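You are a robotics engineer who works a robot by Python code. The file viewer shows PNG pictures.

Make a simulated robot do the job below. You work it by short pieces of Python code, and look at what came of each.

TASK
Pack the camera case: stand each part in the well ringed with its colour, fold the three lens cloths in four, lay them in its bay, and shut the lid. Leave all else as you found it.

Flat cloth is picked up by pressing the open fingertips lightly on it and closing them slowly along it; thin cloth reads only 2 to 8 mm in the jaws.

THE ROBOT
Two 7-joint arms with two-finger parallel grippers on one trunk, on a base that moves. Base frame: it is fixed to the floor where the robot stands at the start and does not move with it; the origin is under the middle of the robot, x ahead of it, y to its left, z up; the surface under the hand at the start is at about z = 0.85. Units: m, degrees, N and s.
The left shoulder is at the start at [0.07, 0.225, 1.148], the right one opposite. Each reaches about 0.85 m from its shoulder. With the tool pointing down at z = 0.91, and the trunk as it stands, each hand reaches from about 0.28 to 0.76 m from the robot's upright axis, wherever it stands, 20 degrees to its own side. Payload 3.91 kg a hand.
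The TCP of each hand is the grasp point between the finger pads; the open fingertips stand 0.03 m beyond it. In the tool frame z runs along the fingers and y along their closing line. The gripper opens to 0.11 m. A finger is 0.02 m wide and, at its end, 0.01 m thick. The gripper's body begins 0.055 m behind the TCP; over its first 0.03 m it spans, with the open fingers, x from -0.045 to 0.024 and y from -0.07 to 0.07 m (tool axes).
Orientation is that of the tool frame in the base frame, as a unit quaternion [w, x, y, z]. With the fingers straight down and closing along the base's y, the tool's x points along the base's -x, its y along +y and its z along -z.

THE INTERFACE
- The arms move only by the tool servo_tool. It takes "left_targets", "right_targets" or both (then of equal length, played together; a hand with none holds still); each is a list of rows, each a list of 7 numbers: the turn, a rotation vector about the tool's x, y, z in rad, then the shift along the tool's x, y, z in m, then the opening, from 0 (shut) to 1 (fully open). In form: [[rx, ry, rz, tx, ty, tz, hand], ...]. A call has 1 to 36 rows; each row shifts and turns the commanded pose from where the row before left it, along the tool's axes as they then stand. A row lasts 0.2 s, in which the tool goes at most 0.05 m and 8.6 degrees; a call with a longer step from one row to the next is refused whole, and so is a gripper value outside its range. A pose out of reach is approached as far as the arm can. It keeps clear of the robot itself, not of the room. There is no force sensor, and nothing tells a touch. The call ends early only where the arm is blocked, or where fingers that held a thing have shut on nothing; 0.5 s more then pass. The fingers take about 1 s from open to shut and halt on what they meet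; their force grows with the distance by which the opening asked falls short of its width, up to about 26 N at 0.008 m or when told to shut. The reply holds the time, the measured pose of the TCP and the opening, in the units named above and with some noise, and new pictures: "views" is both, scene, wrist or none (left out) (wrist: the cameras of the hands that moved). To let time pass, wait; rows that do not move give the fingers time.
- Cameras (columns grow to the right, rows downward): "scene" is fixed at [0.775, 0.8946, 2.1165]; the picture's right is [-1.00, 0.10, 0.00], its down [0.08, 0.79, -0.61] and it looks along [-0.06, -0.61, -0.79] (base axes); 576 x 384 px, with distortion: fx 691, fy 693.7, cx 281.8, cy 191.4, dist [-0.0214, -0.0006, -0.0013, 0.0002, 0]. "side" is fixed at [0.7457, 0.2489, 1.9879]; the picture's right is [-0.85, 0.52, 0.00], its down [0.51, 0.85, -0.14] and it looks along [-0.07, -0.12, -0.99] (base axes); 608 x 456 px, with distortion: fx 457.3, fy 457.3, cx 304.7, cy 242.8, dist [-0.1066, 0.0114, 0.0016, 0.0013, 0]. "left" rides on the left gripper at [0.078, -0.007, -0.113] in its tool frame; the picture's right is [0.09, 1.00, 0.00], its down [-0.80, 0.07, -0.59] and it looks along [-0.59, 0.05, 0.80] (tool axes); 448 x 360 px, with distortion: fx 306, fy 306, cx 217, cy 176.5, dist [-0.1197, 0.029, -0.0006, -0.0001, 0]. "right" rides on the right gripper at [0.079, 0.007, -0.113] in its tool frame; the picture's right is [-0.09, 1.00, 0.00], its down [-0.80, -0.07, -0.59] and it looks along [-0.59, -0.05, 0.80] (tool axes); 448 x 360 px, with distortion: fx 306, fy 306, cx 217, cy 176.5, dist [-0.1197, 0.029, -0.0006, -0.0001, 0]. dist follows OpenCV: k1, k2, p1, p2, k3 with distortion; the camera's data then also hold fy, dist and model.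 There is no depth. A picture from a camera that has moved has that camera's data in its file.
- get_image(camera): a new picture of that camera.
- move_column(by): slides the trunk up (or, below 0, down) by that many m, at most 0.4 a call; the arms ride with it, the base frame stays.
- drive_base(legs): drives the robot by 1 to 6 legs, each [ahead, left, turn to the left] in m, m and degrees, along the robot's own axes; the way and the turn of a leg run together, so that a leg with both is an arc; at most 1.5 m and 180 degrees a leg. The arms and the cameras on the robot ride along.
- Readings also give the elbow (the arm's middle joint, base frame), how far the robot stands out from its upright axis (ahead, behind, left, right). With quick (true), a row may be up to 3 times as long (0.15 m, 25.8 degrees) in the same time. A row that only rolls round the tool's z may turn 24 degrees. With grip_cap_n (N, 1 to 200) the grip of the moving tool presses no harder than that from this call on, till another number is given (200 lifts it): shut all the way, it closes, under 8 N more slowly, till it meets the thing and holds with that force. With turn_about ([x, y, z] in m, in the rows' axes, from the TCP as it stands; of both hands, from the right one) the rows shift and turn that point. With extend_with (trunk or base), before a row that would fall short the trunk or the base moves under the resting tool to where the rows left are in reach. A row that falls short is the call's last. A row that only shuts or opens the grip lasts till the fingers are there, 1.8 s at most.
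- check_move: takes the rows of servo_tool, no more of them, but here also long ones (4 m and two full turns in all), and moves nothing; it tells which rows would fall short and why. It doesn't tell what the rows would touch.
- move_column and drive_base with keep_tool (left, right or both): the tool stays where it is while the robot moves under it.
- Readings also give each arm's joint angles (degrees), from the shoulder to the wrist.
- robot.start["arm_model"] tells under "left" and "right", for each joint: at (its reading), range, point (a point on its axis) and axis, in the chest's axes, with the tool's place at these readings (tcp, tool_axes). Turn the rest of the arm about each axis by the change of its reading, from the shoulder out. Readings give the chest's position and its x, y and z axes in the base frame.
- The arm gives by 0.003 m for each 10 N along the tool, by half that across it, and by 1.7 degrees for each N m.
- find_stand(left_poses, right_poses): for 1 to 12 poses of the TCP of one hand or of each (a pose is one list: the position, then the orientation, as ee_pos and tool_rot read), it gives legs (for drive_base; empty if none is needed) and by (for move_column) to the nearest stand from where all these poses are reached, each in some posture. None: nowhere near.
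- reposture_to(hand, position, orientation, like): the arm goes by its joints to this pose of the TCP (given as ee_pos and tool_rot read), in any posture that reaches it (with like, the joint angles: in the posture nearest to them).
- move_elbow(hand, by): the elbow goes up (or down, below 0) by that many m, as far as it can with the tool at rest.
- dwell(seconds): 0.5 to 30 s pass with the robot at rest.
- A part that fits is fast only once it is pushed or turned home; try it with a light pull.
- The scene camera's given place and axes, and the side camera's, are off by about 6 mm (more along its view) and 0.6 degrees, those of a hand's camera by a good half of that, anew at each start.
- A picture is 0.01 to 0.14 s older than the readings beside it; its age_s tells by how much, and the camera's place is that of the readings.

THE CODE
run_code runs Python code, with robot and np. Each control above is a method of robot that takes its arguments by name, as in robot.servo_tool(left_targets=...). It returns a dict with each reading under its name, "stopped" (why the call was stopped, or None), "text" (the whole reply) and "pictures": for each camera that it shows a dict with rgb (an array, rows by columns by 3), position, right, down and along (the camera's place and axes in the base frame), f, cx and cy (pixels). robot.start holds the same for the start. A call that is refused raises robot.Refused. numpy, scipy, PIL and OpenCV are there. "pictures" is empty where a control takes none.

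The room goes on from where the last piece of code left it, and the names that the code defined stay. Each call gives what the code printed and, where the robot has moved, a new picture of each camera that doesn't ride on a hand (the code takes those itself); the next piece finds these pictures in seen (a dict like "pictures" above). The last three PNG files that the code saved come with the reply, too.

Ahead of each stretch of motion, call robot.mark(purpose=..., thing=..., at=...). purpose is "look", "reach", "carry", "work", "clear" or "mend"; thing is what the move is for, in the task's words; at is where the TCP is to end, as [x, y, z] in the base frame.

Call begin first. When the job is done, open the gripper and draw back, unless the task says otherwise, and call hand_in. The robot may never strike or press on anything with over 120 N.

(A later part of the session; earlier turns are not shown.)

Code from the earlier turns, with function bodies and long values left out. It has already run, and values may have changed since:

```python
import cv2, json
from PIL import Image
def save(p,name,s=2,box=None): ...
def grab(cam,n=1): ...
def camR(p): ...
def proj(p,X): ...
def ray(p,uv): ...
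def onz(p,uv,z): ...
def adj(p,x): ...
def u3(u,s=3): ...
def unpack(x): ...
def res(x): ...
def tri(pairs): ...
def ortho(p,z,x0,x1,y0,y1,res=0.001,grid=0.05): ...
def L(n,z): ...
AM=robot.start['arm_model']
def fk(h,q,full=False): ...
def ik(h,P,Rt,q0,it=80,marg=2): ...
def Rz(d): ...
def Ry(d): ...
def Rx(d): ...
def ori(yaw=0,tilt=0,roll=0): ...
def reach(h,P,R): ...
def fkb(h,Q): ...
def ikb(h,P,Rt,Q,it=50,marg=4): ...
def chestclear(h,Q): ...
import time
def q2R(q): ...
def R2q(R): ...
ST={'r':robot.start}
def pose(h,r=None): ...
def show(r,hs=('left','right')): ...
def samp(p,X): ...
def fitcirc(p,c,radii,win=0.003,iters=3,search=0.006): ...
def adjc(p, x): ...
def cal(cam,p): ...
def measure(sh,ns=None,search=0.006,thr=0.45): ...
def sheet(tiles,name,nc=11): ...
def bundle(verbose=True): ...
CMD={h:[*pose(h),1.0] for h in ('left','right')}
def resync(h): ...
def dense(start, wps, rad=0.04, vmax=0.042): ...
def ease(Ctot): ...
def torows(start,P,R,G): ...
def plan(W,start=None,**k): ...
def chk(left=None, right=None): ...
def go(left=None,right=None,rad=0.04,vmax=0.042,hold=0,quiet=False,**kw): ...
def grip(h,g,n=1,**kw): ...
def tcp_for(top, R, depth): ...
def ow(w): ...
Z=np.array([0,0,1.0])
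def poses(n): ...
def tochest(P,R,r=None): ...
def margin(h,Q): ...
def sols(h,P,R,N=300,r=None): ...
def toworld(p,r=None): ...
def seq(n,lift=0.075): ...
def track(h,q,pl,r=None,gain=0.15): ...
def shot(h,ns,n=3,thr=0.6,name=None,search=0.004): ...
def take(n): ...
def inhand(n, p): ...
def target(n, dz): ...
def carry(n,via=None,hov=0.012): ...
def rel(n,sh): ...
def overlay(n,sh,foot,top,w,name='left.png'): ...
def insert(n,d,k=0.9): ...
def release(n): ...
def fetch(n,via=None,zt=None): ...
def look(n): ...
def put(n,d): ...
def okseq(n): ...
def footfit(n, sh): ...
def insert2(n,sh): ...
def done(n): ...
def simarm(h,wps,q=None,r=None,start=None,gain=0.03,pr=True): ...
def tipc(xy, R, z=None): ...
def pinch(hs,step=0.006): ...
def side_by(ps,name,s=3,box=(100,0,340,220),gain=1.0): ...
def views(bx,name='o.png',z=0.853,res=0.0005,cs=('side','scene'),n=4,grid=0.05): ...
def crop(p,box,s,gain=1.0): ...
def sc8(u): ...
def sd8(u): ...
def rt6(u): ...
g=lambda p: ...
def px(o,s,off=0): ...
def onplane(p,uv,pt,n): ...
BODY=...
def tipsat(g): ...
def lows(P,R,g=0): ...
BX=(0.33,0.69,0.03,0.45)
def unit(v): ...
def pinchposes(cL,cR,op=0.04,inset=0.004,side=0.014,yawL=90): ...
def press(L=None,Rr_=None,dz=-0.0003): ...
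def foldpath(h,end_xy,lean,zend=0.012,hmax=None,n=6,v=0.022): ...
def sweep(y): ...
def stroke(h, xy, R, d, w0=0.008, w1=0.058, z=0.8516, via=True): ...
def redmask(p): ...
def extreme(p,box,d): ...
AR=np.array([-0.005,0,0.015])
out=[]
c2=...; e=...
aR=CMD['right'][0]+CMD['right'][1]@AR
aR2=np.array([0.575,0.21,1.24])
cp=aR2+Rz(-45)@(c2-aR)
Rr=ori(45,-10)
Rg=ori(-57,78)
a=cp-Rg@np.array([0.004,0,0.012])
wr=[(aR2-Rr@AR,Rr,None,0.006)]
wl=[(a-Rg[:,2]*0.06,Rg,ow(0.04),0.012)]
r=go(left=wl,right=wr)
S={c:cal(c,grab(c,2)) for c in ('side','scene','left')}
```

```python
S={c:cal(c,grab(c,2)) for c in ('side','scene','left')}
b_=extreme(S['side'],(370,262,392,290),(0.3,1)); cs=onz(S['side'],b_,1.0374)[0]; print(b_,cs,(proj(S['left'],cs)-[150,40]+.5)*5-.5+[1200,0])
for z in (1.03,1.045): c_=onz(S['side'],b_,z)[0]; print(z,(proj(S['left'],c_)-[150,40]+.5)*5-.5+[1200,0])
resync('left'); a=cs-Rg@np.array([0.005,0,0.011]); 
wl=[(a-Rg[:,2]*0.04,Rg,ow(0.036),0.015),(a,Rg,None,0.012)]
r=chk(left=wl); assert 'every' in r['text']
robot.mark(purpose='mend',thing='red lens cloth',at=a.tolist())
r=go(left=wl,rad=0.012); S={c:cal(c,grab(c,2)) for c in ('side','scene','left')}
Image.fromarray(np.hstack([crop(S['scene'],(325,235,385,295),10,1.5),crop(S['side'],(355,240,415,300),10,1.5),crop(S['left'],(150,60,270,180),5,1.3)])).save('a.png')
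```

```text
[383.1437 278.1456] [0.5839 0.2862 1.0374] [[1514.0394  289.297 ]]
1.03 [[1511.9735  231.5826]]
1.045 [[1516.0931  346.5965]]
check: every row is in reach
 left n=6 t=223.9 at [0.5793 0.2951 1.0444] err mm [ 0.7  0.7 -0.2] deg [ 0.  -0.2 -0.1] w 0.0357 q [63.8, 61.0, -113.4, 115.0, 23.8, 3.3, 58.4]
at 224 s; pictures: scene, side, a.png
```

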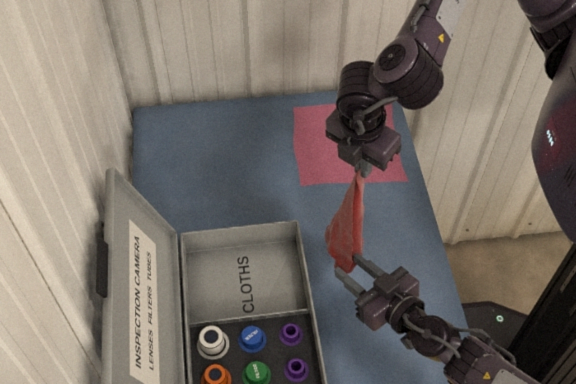

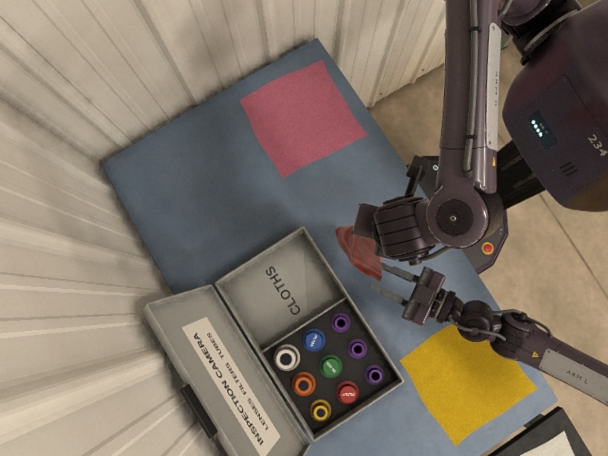

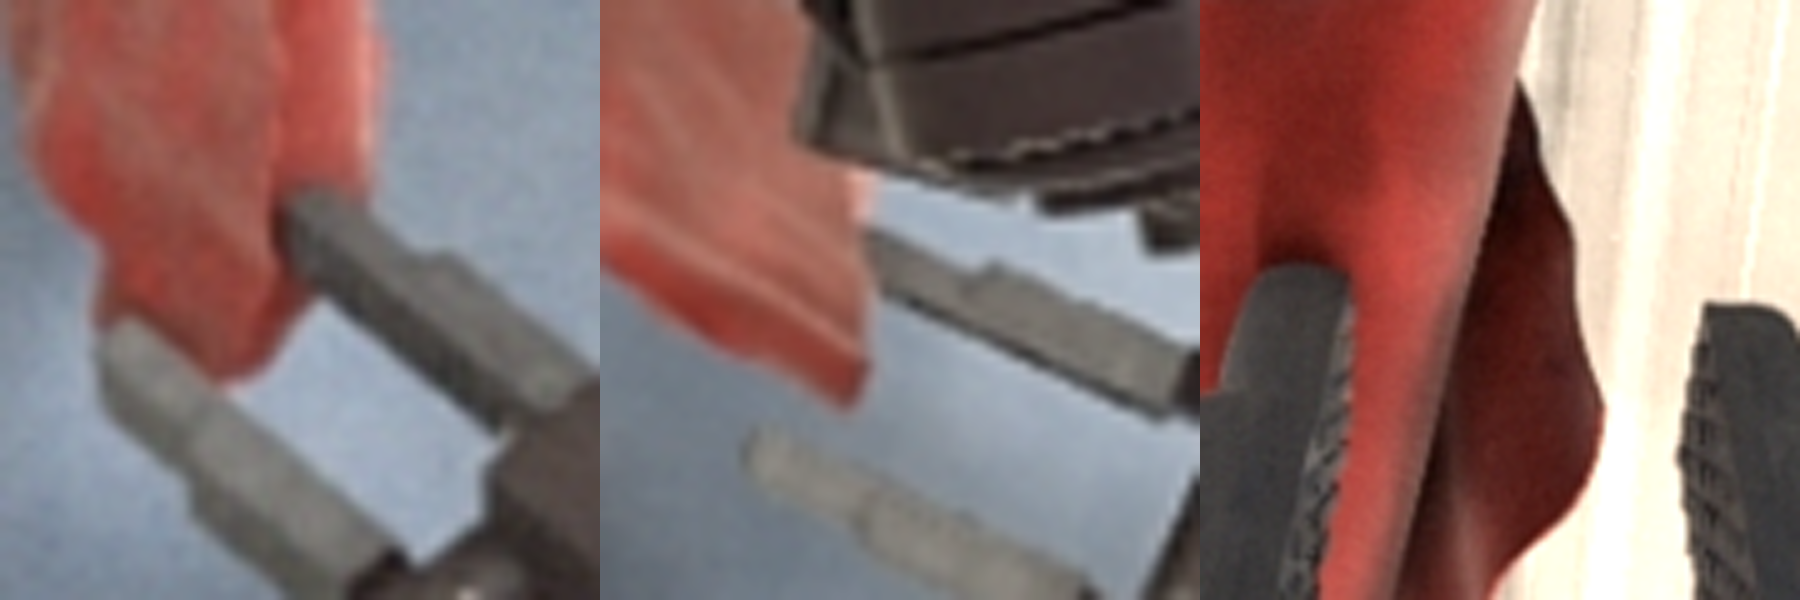

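```python
r=grip('left',0.0); p0=grab('left',1)
AL=np.array([-0.01,0,0.012]); AR=np.array([-0.01,0,0.007])
aL=CMD['left'][0]+CMD['left'][1]@AL; aR=CMD['right'][0]+CMD['right'][1]@AR; v=aL-aR; L0=np.linalg.norm(v); print(aL,aR,L0)
M0=(aL+aR)/2; M1=np.array([0.53,0.235,1.15]); th0=np.arctan2(v[1],v[2]); wl=[];wr=[]
for s_ in (0.25,0.5,0.75,1.0):
    th_=th0+(np.pi/2-th0)*s_; M=M0+(M1-M0)*s_; u=np.array([v[0]/L0*(1-s_),np.sin(th_),np.cos(th_)])*(L0-0.008)/2
    Rl=ori(-57-33*s_,78-73*s_); Rr=ori(45+45*s_,-10)
    wl.append((M+u-Rl@AL,Rl,None,0.03)); wr.append((M-u-Rr@AR,Rr,None,0.03))
o,W=simarm('right',wr); o,W=simarm('left',wl); r=chk(left=wl,right=wr); assert 'every' in r['text']
robot.mark(purpose='mend',thing='red lens cloth',at=wr[-1][0].tolist())
r=go(left=wl,right=wr); print(r['right_elbow'])
S={c:cal(c,grab(c,2)) for c in ('side','scene','left','right')}
side_by([p0,S['left'],S['right']],'w.png',2,(70,0,380,260)); Image.fromarray(np.hstack([crop(S['scene'],(270,150,470,380),4,1.3),crop(S['side'],(280,140,480,370),4,1.3)])).save('a.png')
```

```text
grip left 0.0016 [0.5793 0.2954 1.0447] None
[0.5861 0.2828 1.0519] [0.5795 0.2145 1.247 ] 0.20686263050472592
right err 0.0 margin [29. 26. 15. 28. 13. 61. 56.] elbow y -0.047 0.014 wrist y 0.171 chest 0.14 end [ 139.   15. -132.  116.  -58.   33.   90.] elbow [ 0.39   -0.0472  1.563 ]
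left err 0.0 margin [55. 61. 34. 21.  7. 96. 92.] elbow y 0.634 0.736 wrist y 0.364 chest 0.178 end [ 115.   38. -104.  117.  -77.   19.   80.] elbow [0.4166 0.6336 1.4509]
check: every row is in reach
 left n=12 t=227.9 at [0.53   0.3463 1.1618] err mm [0.  0.9 0.7] deg [-0.2 -0.2  0.2] w 0.0016 q [120.8, 37.7, -109.7, 118.8, -72.7, 21.5, 81.6]
 right n=12 t=227.9 at [0.529  0.1276 1.1586] err mm [-1.   0.7 -0. ] deg [ 0.1 -0.2  0.1] w 0.0016 q [138.5, 15.9, -129.6, 116.7, -60.6, 31.6, 89.5]
[0.39, -0.054, 1.559]
at 229 s; pictures: scene, side, w.png, a.png
```

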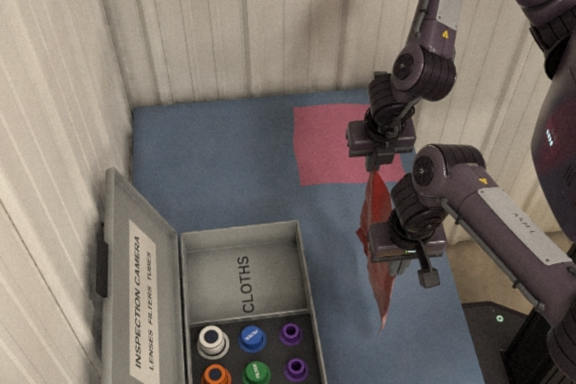

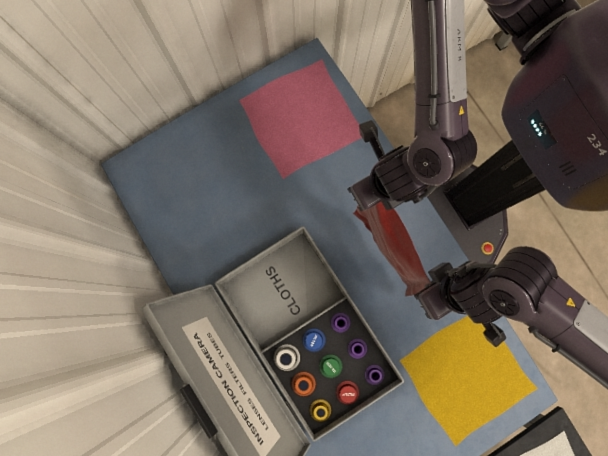

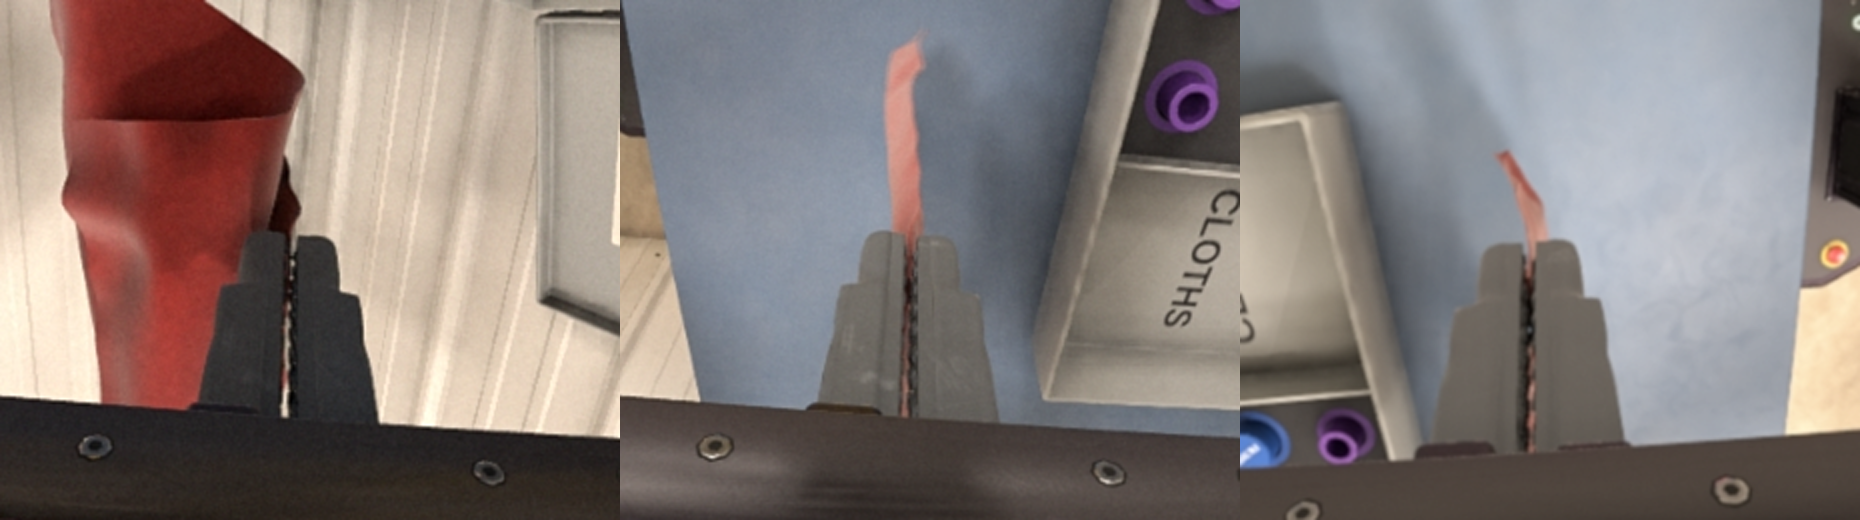

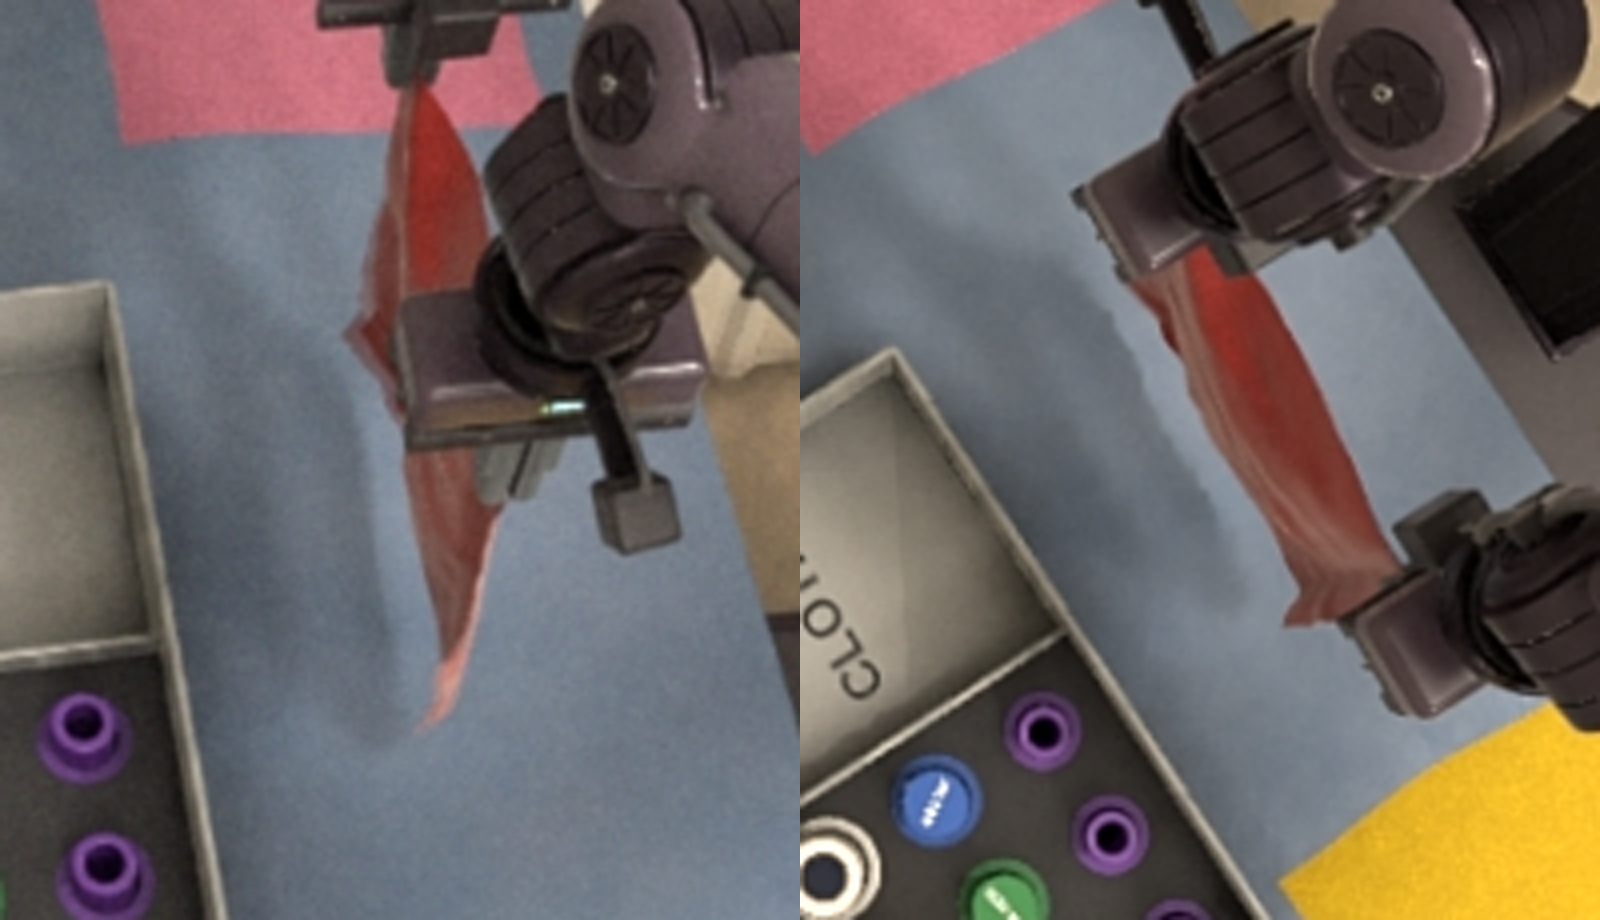

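```python
CL=np.array([0.005,0,0.03]); CR=np.array([0.006,0,0.03])   # where the side edges leave the fingertips
def both(x,z,lean,v,yc=0.235,hw=0.1195,tl=5,tr=-10,dx=0,dyl=0,dyr=0):
    Rl=Ry(-lean)@ori(-90,tl); Rr=Ry(-lean)@ori(90,tr)
    return (np.array([x+dx,yc+hw-0.002+dyl,z])-Rl@CL,Rl,None,v),(np.array([x-dx,yc-hw-0.003+dyr,z])-Rr@CR,Rr,None,v)
W_=[both(0.45,1.11,0,0.03),both(0.425,1.09,0,0.02),both(0.465,1.055,-4,0.02),both(0.575,0.955,-8,0.022)]
wl=[w[0] for w in W_]; wr=[w[1] for w in W_]
o,W=simarm('right',wr); o,W=simarm('left',wl); r=chk(left=wl,right=wr); assert 'every' in r['text']
robot.mark(purpose='work',thing='red lens cloth',at=wr[-1][0].tolist())
r=go(left=wl,right=wr,rad=0.015)
S=views(BX,n=2); side_by([grab('left',1),grab('right',1)],'w.png',2,(0,0,448,230))
```

```text
right err 0.0 margin [32. 28.  6. 10. 23. 84. 66.] elbow y -0.072 -0.004 wrist y 0.161 chest 0.086 end [ 110.    5. -141.   91.  -53.   26.   79.] elbow [ 0.476  -0.0044  1.4336]
left err 0.0 margin [50. 50. 25.  6. 12. 94. 77.] elbow y 0.581 0.652 wrist y 0.365 chest 0.085 end [  99.   27. -122.   93.  -60.   15.   67.] elbow [0.4648 0.5809 1.3793]
check: every row is in reach
 left n=15 t=234.7 at [0.5801 0.3508 0.9849] err mm [ 0.9  0.7 -0.1] deg [-0.1 -0.1 -0.1] w 0.0016 q [100.4, 26.1, -123.8, 94.6, -58.4, 16.0, 68.4]
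 right n=15 t=234.7 at [0.5802 0.1245 0.9833] err mm [1.2 0.9 0.1] deg [ 0.1 -0.3  0.1] w 0.0016 q [102.3, 12.7, -128.1, 89.1, -66.7, 16.8, 72.3]
at 235 s; pictures: scene, side, o.png, w.png
```

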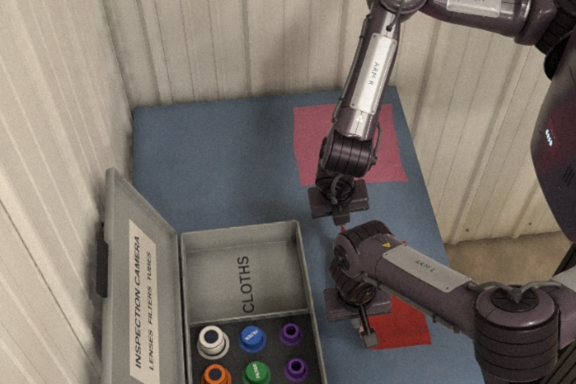

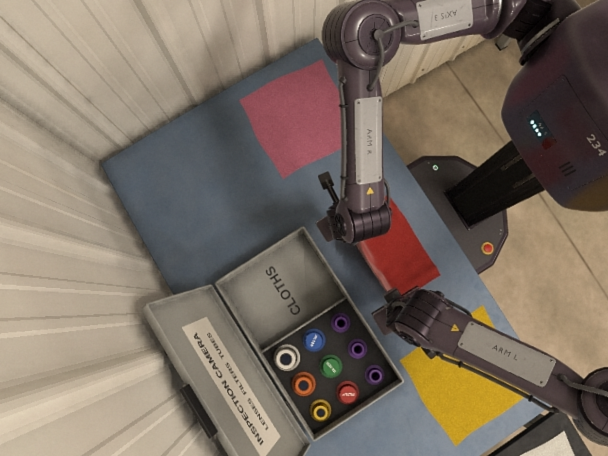

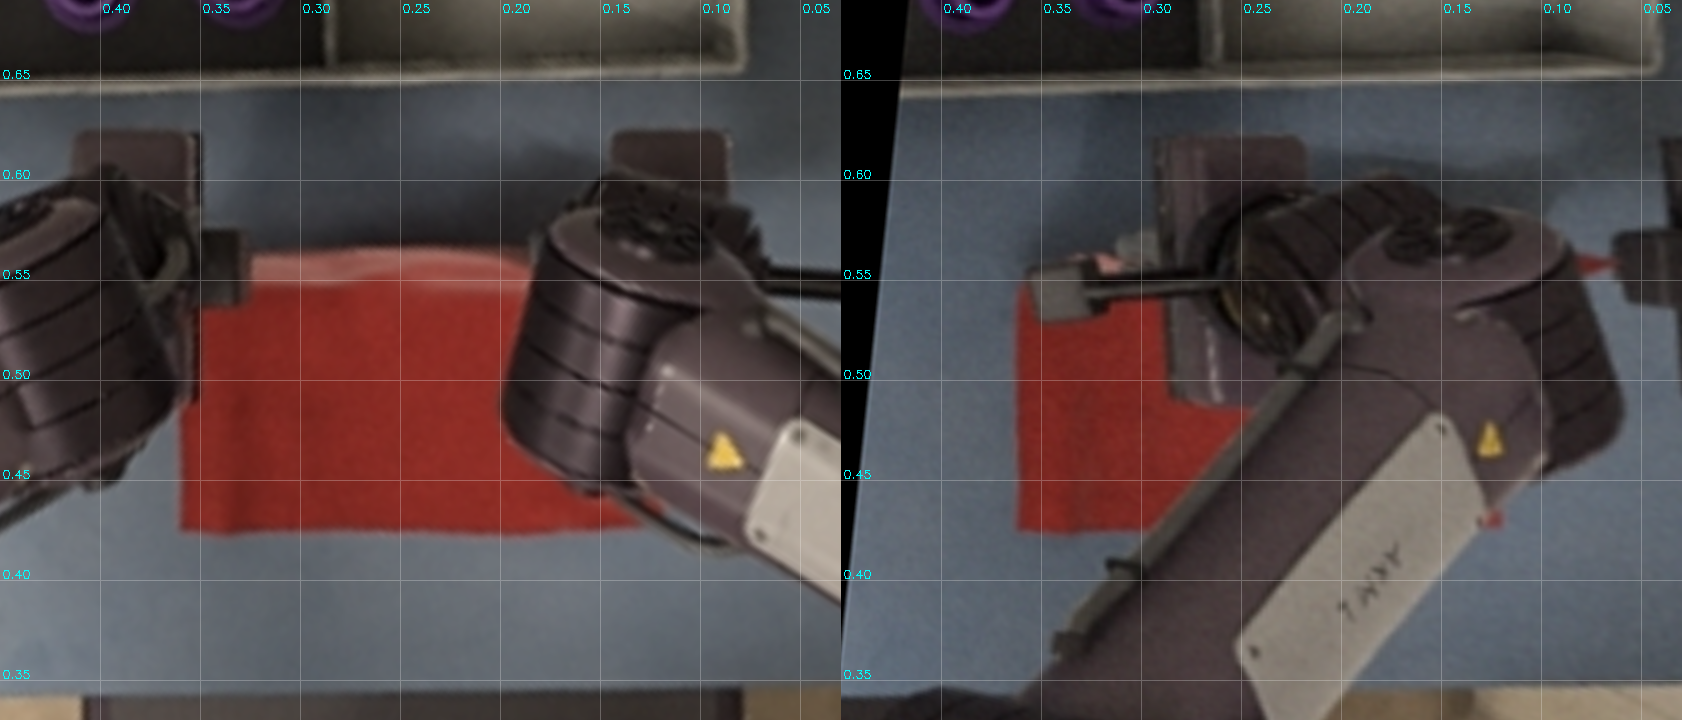

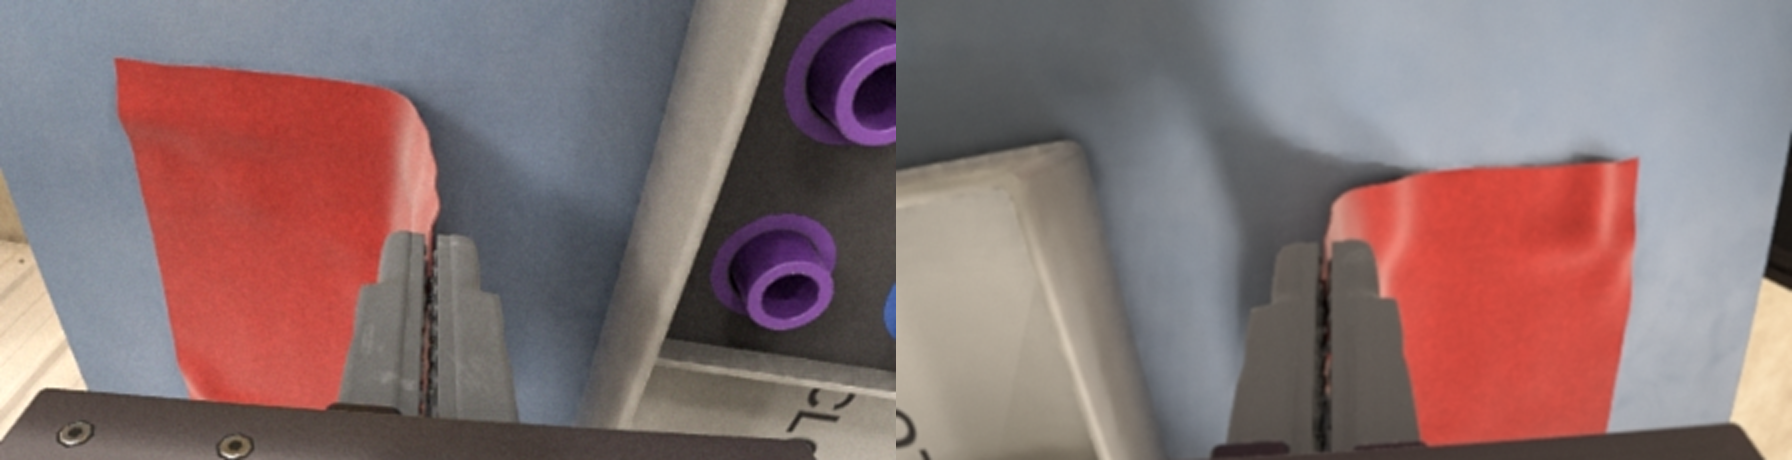

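```python
W_=[both(0.53,0.943,5,0.022,yc=0.238),both(0.487,0.912,18,0.02,yc=0.241),both(0.460,0.878,28,0.015,yc=0.242),both(0.452,0.862,30,0.008,yc=0.242)]
wl=[w[0] for w in W_]; wr=[w[1] for w in W_]; print(lows(*wl[-1][:2]),lows(*wr[-1][:2]))
o,W=simarm('right',wr); r=chk(left=wl,right=wr); assert 'every' in r['text']
robot.mark(purpose='work',thing='red lens cloth',at=wr[-1][0].tolist())
r=go(left=wl,right=wr,rad=0.02); p0=[grab('left',1),grab('right',1)]
PL,PR=CMD['left'][0],CMD['right'][0]
robot.mark(purpose='clear',thing='red lens cloth',at=(PR+[-0.03,0,0.04]).tolist())
go(left=[(PL+[-0.008,0,0.007],None,ow(0.03),0.004),(PL+[-0.03,0,0.03],None,ow(0.036),0.015)],right=[(PR+[-0.008,0,0.007],None,ow(0.03),0.004),(PR+[-0.03,0,0.03],None,ow(0.036),0.015)],rad=0.004)
S=views(BX,n=3,grid=0.02); side_by([p0[0],grab('left',1),p0[1],grab('right',1)],'w.png',1.6,(70,0,370,210))
```

```text
(np.float64(0.8566), np.float64(0.8989)) (np.float64(0.8546), np.float64(0.8918))
right err 0.0 margin [67. 22.  8. 26. 10. 68. 44.] elbow y -0.057 0.03 wrist y 0.172 chest 0.048 end [  83.   -1. -139.  114.  -74.  -47.  128.] elbow [0.4853 0.0304 1.2962]
check: every row is in reach
 left n=12 t=238.4 at [0.4371 0.3578 0.8874] err mm [ 0.3  0.7 -0.9] deg [ 0.1 -0.1 -0.3] w 0.0016 q [76.1, 39.0, -137.1, 124.8, -15.1, -63.4, 49.3]
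 right n=12 t=238.4 at [0.4392 0.1314 0.8859] err mm [ 1.5  0.8 -0.8] deg [ 0.3 -0.3 -0.1] w 0.0016 q [82.0, 0.4, -138.0, 114.3, -75.1, -48.7, 127.4]
 left n=6 t=240.8 at [0.407  0.3575 0.9178] err mm [ 0.2  0.4 -0.5] deg [-0.2 -0.1  0.1] w 0.035 q [75.2, 42.5, -135.2, 132.4, -18.6, -69.2, 50.3]
 right n=6 t=240.8 at [0.4077 0.1319 0.9161] err mm [-0.   1.3 -0.6] deg [ 0.2 -0.  -0. ] w 0.0345 q [86.7, -8.4, -139.4, 122.0, -80.6, -42.9, 143.6]
at 241 s; pictures: scene, side, o.png, w.png
```

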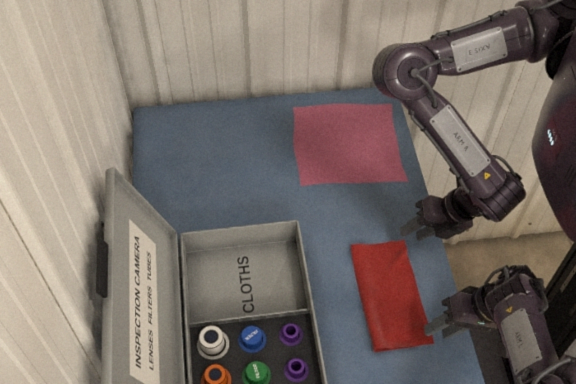

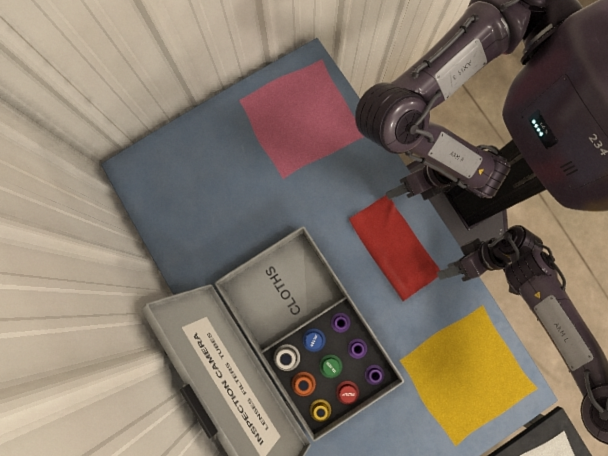

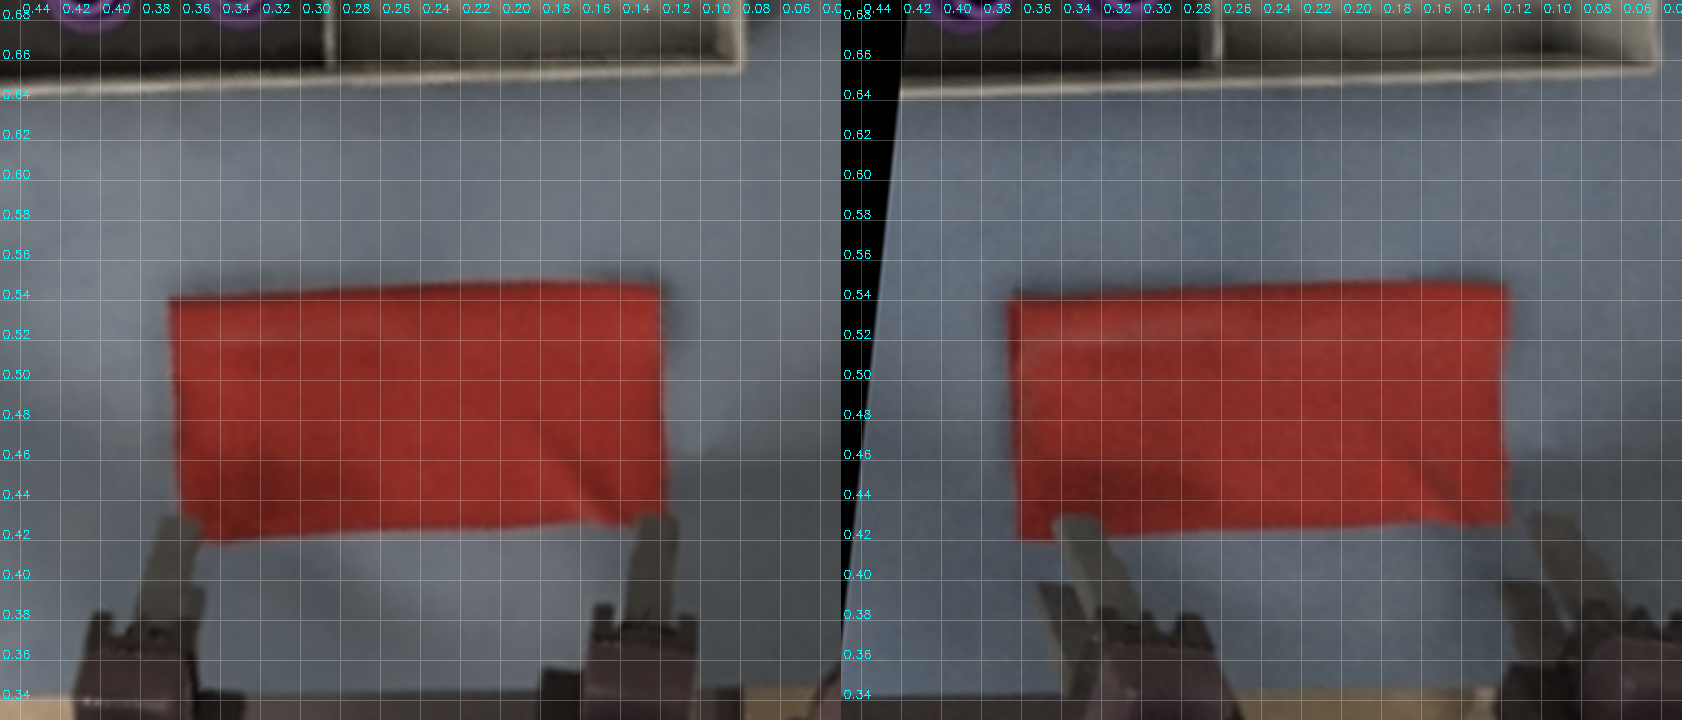

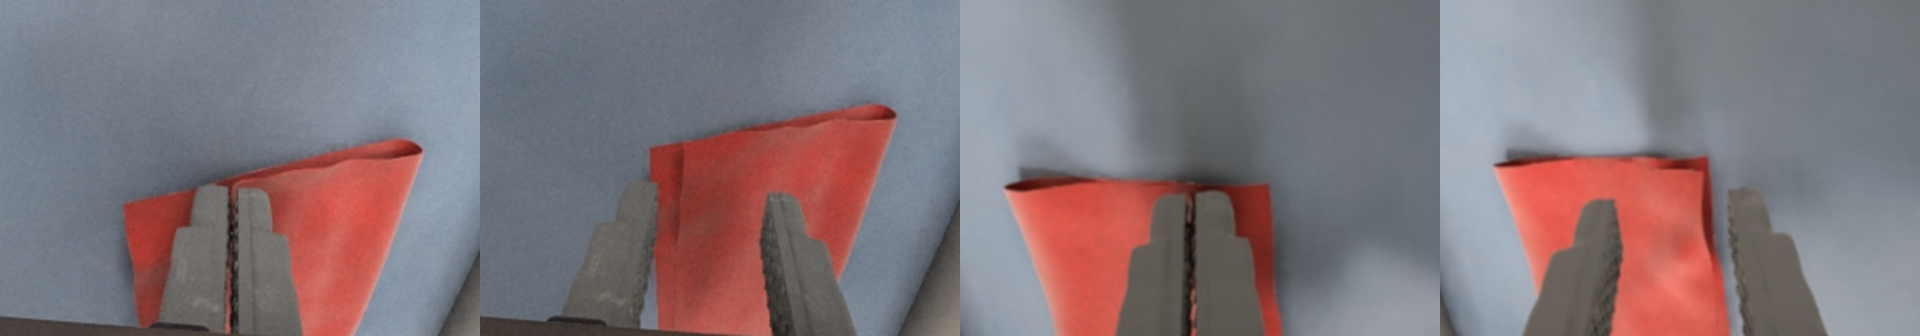

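```python
ps=grab('side'); pc=grab('scene')
save(side_by([g(ps),g(pc)]),'a.png') if False else None
print(ps.keys())
```

```text
dict_keys(['position', 'right', 'down', 'along', 'f', 'cx', 'cy', 'fy', 'dist', 'model', 'age_s', 'rgb'])
at 241 s; pictures: none, as the robot has not moved
```

```python
print(CL,CR,BODY)
Image.fromarray(grab('side',4)['rgb']).resize((1216,912),Image.BICUBIC).save('a.png')
Image.fromarray(grab('scene',4)['rgb']).resize((1152,768),Image.BICUBIC).save('b.png')
```

```text
[0.005 0.    0.03 ] [0.006 0.    0.03 ] [[-0.045 -0.07  -0.055]
 [-0.045 -0.07  -0.085]
 [-0.045  0.07  -0.055]
 [-0.045  0.07  -0.085]
 [ 0.024 -0.07  -0.055]
 [ 0.024 -0.07  -0.085]
 [ 0.024  0.07  -0.055]
 [ 0.024  0.07  -0.085]
 [ 0.105 -0.03  -0.09 ]
 [ 0.105 -0.03  -0.135]
 [ 0.105  0.03  -0.09 ]
 [ 0.105  0.03  -0.135]]
at 241 s; pictures: a.png, b.png
```

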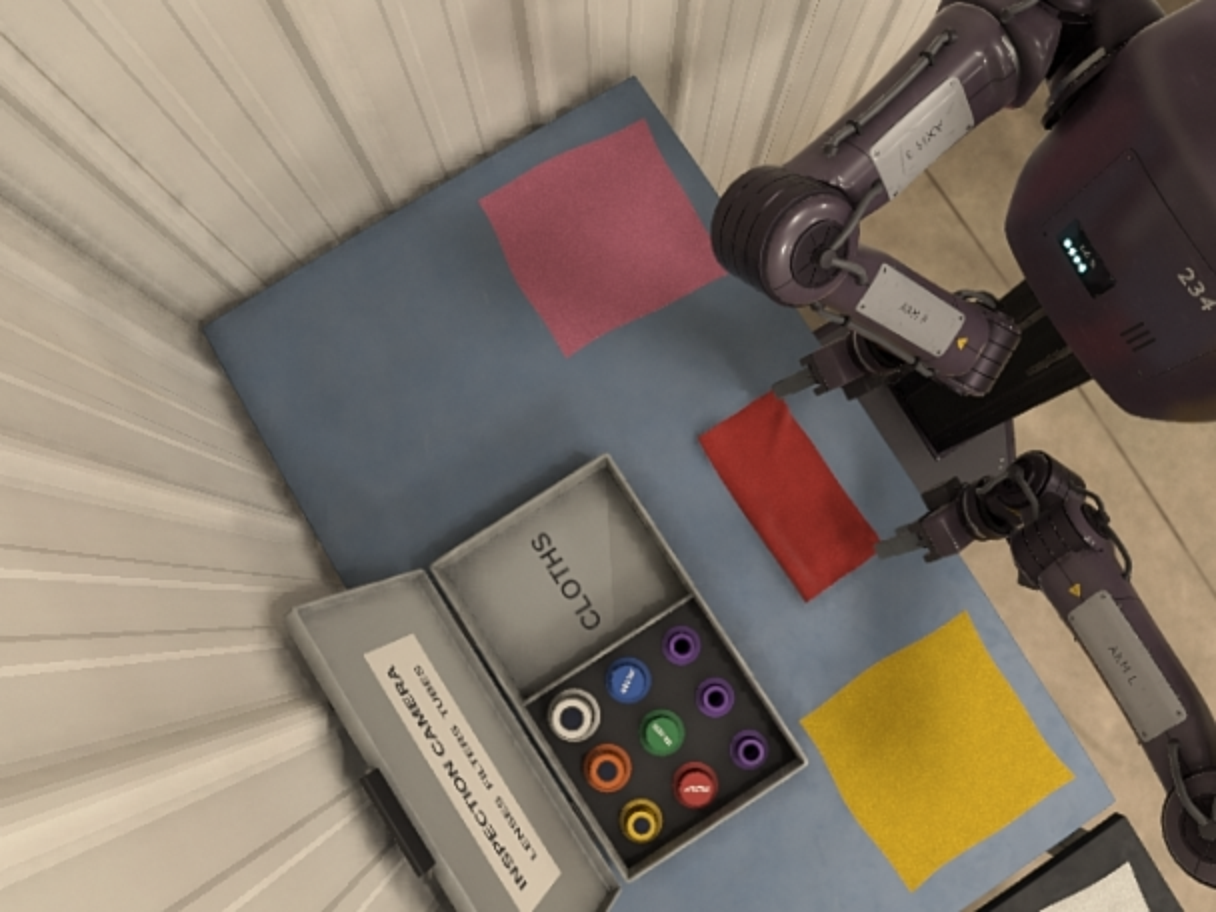

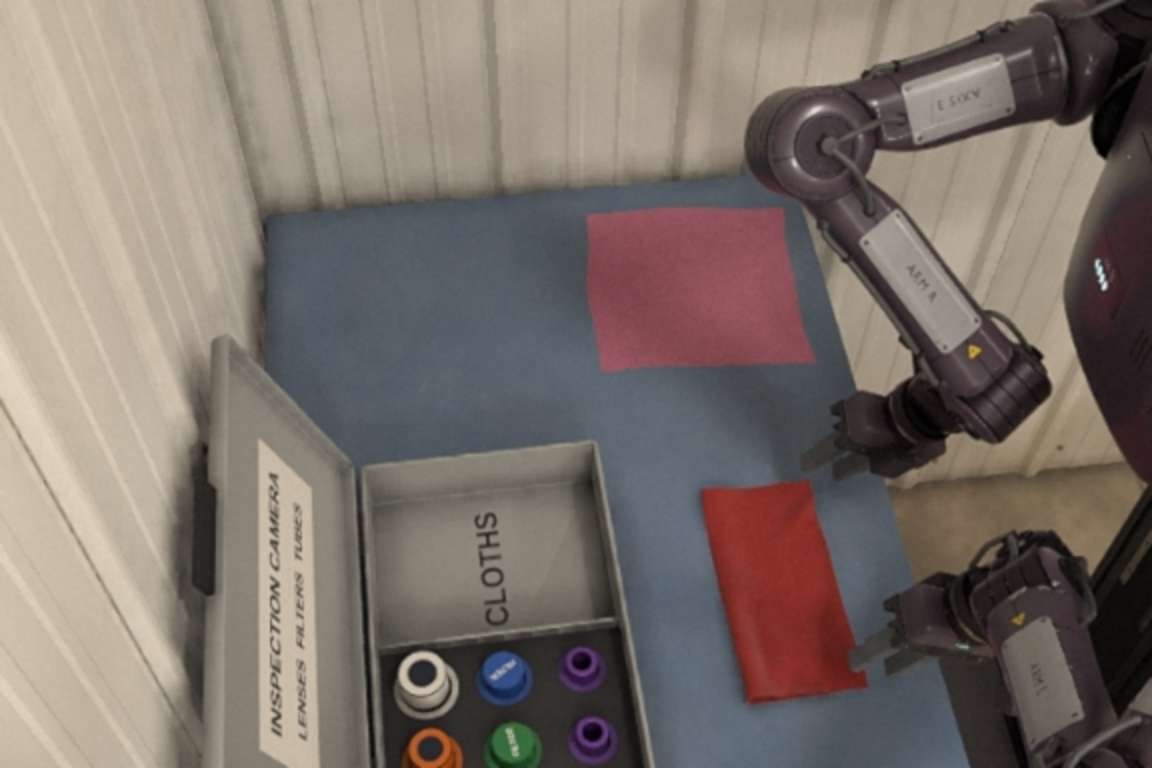

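```python
from scipy.spatial import cKDTree
def handpts(g=0.4):
    pts=[]
    def box(x0,x1,y0,y1,z0,z1,s=0.01):
        X,Y,Zz=np.meshgrid(np.linspace(x0,x1,max(2,int((x1-x0)/s)+1)),np.linspace(y0,y1,max(2,int((y1-y0)/s)+1)),np.linspace(z0,z1,max(2,int((z1-z0)/s)+1)))
        pts.append(np.c_[X.ravel(),Y.ravel(),Zz.ravel()])
    for s in (-1,1):
        a,b=sorted((s*g*0.055,s*(g*0.055+0.0135))); box(-0.01,0.01,a,b,-0.055,0.03)
    box(-0.045,0.024,-0.07,0.07,-0.085,-0.055); box(-0.048,0.048,-0.048,0.048,-0.2,-0.085,0.016); box(0.03,0.105,-0.03,0.03,-0.135,-0.09)
    return np.vstack(pts)
def handgap(left,right,rad=0.04):
    pl=plan({'left':left,'right':right},rad=rad,vmax=0.02); out=[]
    for i in range(len(pl['left'][0])):
        A=pl['left'][0][i]+handpts(pl['left'][2][i])@pl['left'][1][i].T; B=pl['right'][0][i]+handpts(pl['right'][2][i])@pl['right'][1][i].T
        out.append(cKDTree(A).query(B)[0].min())
    return np.round(out,3)
for tl in (0,5,10):
    Rl=ori(181.5,tl); Rr=ori(1.5,0)
    aL=tipc([0.547-0.008-0.01*(tl>0),0.2425],Rl); aR=tipc([0.4235,0.2395],Rr)
    wl=[([0.50,0.34,0.94],Ry(-10)@ori(-140,5),ow(0.04)),(aL+Z*0.03,Rl,None),(aL,Rl,None)]
    wr=[([0.41,0.18,0.925],Ry(-10)@ori(35,-3),ow(0.04)),(aR+Z*0.03,Rr,None),(aR,Rr,None)]
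    print(tl,handgap(wl,wr)); chk(wl,wr); simarm('left',wl); simarm('right',wr)
Image.fromarray(np.hstack([cv2.resize(g(grab(h,3)),None,fx=1.6,fy=1.6) for h in ('left','right')])).save('a.png')
```

```text
0 [0.109 0.103 0.097 0.092 0.087 0.083 0.077 0.07  0.059 0.046 0.032 0.022 0.018 0.02  0.02  0.02 ]
check: right hand would fall short: row 2, 3 (row 2: joint 5, 7 at its end (1 is at the shoulder); short by 0.006 m and 3.0 degrees; another posture of the arm reaches the last pose; with extend_with the robot looks for a place from which the rows are in reach)
left err 0.0 margin [ 88.  31.  18.  12.  20.  50. 124.] elbow y 0.485 0.671 wrist y 0.245 chest 0.02 end [  79.    8. -116.   82.  -61.   -7.  -13.] elbow [0.4819 0.4853 1.2841]
right err 0.0073 margin [82. 17.  9. 22.  1. 74.  1.] elbow y -0.055 0.059 wrist y 0.197 chest 0.013 end [ 56.  15. -95.  98. -80. -34. 169.] elbow [ 0.4312 -0.0462  1.1836]
5 [0.109 0.103 0.097 0.092 0.087 0.083 0.077 0.069 0.059 0.046 0.033 0.023 0.019 0.021 0.02  0.02 ]
check: right hand would fall short: row 2 (row 2: joint 5, 7 at its end (1 is at the shoulder); short by 0.006 m and 3.0 degrees; another posture of the arm reaches the last pose; with extend_with the robot looks for a place from which the rows are in reach)
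left err 0.0 margin [ 88.  30.  18.  12.  19.  50. 124.] elbow y 0.482 0.671 wrist y 0.244 chest 0.02 end [  79.    7. -116.   80.  -63.   -1.  -15.] elbow [0.4818 0.4823 1.2831]
right err 0.0073 margin [82. 17.  9. 22.  1. 74.  1.] elbow y -0.055 0.059 wrist y 0.197 chest 0.013 end [ 56.  15. -95.  98. -80. -34. 169.] elbow [ 0.4312 -0.0462  1.1836]
10 [0.109 0.103 0.097 0.091 0.087 0.083 0.076 0.069 0.059 0.049 0.037 0.03  0.028 0.031 0.031 0.031]
check: right hand would fall short: row 2 (row 2: joint 5, 7 at its end (1 is at the shoulder); short by 0.006 m and 3.0 degrees; another posture of the arm reaches the last pose; with extend_with the robot looks for a place from which the rows are in reach)
left err 0.0 margin [ 88.  29.  17.  12.  18.  50. 124.] elbow y 0.474 0.671 wrist y 0.241 chest 0.02 end [  79.    6. -116.   75.  -64.    6.  -18.] elbow [0.4821 0.4737 1.2824]
right err 0.0073 margin [82. 17.  9. 22.  1. 74.  1.] elbow y -0.055 0.059 wrist y 0.197 chest 0.013 end [ 56.  15. -95.  98. -80. -34. 169.] elbow [ 0.4312 -0.0462  1.1836]
at 241 s; pictures: scene, side, a.png
```

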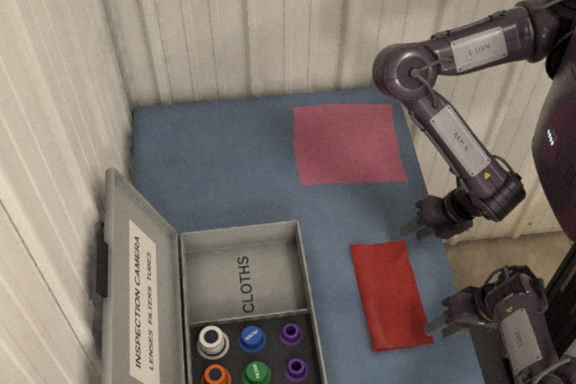

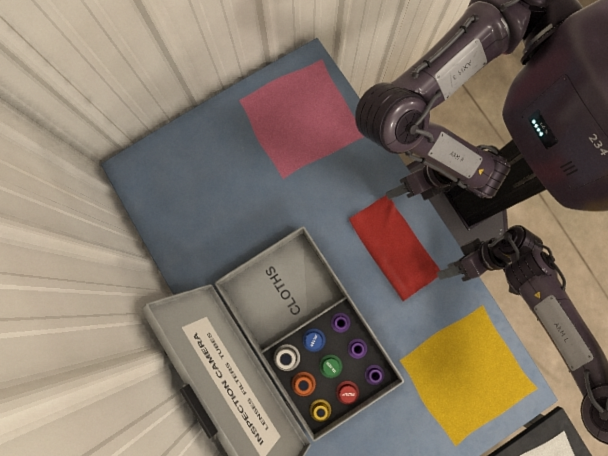

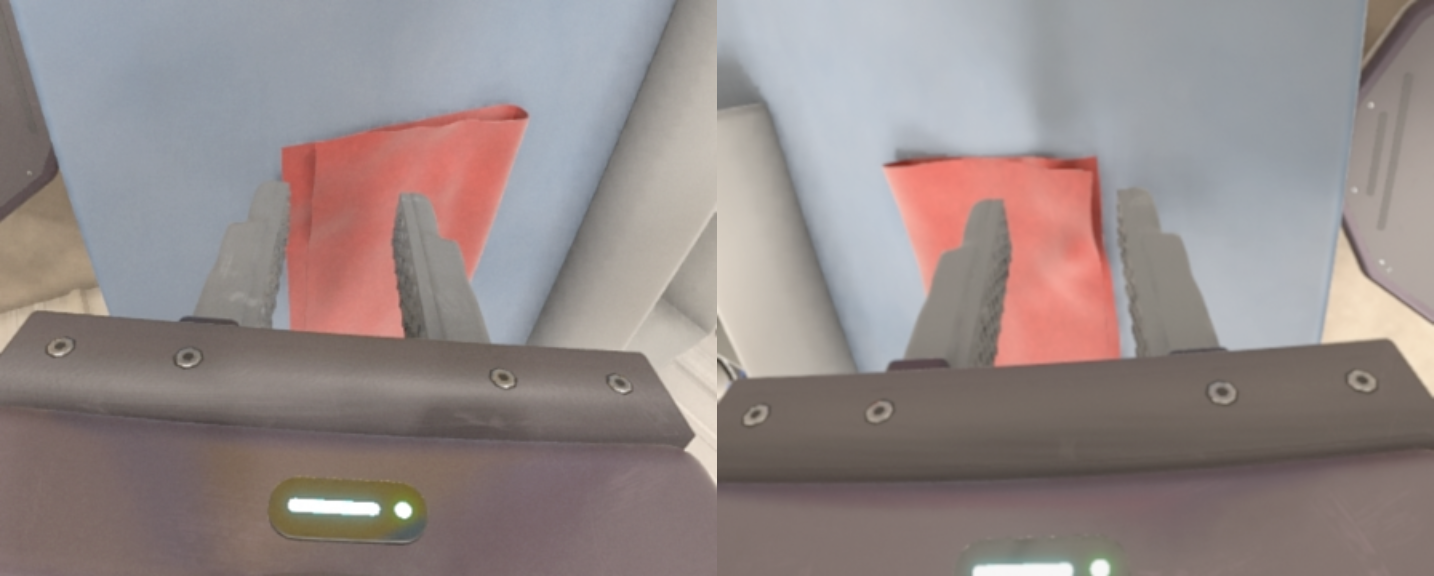

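```python
print(AM['right']['range']); r0=ST['r']; print({k:v for k,v in r0.items() if k not in('pictures','text')})
def best(h,P,R,r=None,pr=True,N=300):
    Q=sols(h,P,R,N=N,r=r)
    if len(Q)==0: print('none'); return
    m=margin(h,Q).min(1); cc=chestclear(h,Q); p,Rm,pts,_=fkb(h,Q); W=toworld(pts.reshape(-1,3),r or ST['r']).reshape(pts.shape)
    return Q,m,cc,W
Rr=ori(1.5,0); aR=tipc([0.4235,0.2395],Rr)
Q,m,cc,W=best('right',aR,Rr)
k=(Q[:,6]>0)&(Q[:,3]>0)&(Q[:,2]<0); o=np.argsort(W[k,3,2])
for i in o[::max(1,len(o)//14)]: print(Q[k][i].round(),m[k][i].round(),cc[k][i].round(3),W[k][i,3].round(3))
```

```text
[[-66.0, 170.0], [-23.0, 147.0], [-147.0, 147.0], [2.0, 144.0], [-84.0, 84.0], [-115.0, 115.0], [-172.0, 172.0]]
{'stopped': None, 't': 240.8, 'left_ee_pos': [0.407, 0.3575, 0.9178], 'left_tool_rot': [0.214, 0.689, 0.675, 0.153], 'left_grip_width': 0.035, 'left_joint angles': [75.2, 42.5, -135.2, 132.4, -18.6, -69.2, 50.3], 'left_elbow': [0.409, 0.656, 1.277], 'right_ee_pos': [0.4077, 0.1319, 0.9161], 'right_tool_rot': [0.124, -0.664, 0.697, -0.241], 'right_grip_width': 0.0345, 'right_joint angles': [86.7, -8.4, -139.4, 122.0, -80.6, -42.9, 143.6], 'right_elbow': [0.48, 0.07, 1.317], "left joints allow a turn about the tool's z of": [270.0, -280.0], "right joints allow a turn about the tool's z of": [30.0, -70.0], 'trunk travel left (down, up)': [-0.843, 0.097], 'robot x, y, heading': [0.1187, 0.2421, -0.4], 'stands out': [0.44, 0.26, 0.5, 0.29], 'chest position': [0.1218, 0.241, 1.3491], 'chest axes': [[1.0, -0.0038, -0.0032], [0.0038, 1.0, -0.001], [0.0032, 0.0009, 1.0]]}
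[ -4.   9. -50. 106.  20. -97.  29.] 18.0 0.03 [ 0.177 -0.018  1.05 ]
[ -9.   5. -38. 106. -17. -97.  54.] 18.0 0.031 [0.156 0.002 1.05 ]
[ -4.   9. -51. 106.  24. -97.  26.] 18.0 0.03 [ 0.18  -0.019  1.05 ]
[ -8.   6. -41. 106.  -8. -96.  48.] 19.0 0.031 [ 0.159 -0.004  1.05 ]
[ -7.   8. -45. 107.   3. -96.  40.] 19.0 0.031 [ 0.165 -0.011  1.05 ]
[ -2.  10. -54. 105.  33. -97.  20.] 18.0 0.03 [ 0.188 -0.02   1.05 ]
[  0.  10. -58. 104.  44. -98.  12.] 17.0 0.031 [ 0.2   -0.021  1.051]
[ -10.   -4.  -26.  102.  -58. -100.   81.] 15.0 0.033 [0.155 0.045 1.052]
[  -9.  -13.  -17.   97.  -83. -106.   97.] 1.0 0.037 [0.159 0.09  1.06 ]
[ 54.  15. -92.  97. -82. -36. 168.] 2.0 0.118 [ 0.424 -0.047  1.173]
[ 54.  15. -93.  97. -82. -36. 169.] 2.0 0.118 [ 0.426 -0.047  1.176]
[ 55.  15. -93.  98. -81. -35. 169.] 3.0 0.118 [ 0.427 -0.047  1.178]
[ 55.  15. -94.  98. -81. -35. 169.] 3.0 0.118 [ 0.428 -0.047  1.179]
[ 56.  15. -95.  98. -80. -34. 170.] 2.0 0.118 [ 0.432 -0.046  1.185]
[ 59.  15. -98.  98. -78. -32. 171.] 1.0 0.118 [ 0.439 -0.044  1.195]
[ 60.  15. -99.  98. -77. -31. 171.] 1.0 0.118 [ 0.441 -0.043  1.198]
at 241 s; pictures: none, as the robot has not moved
```

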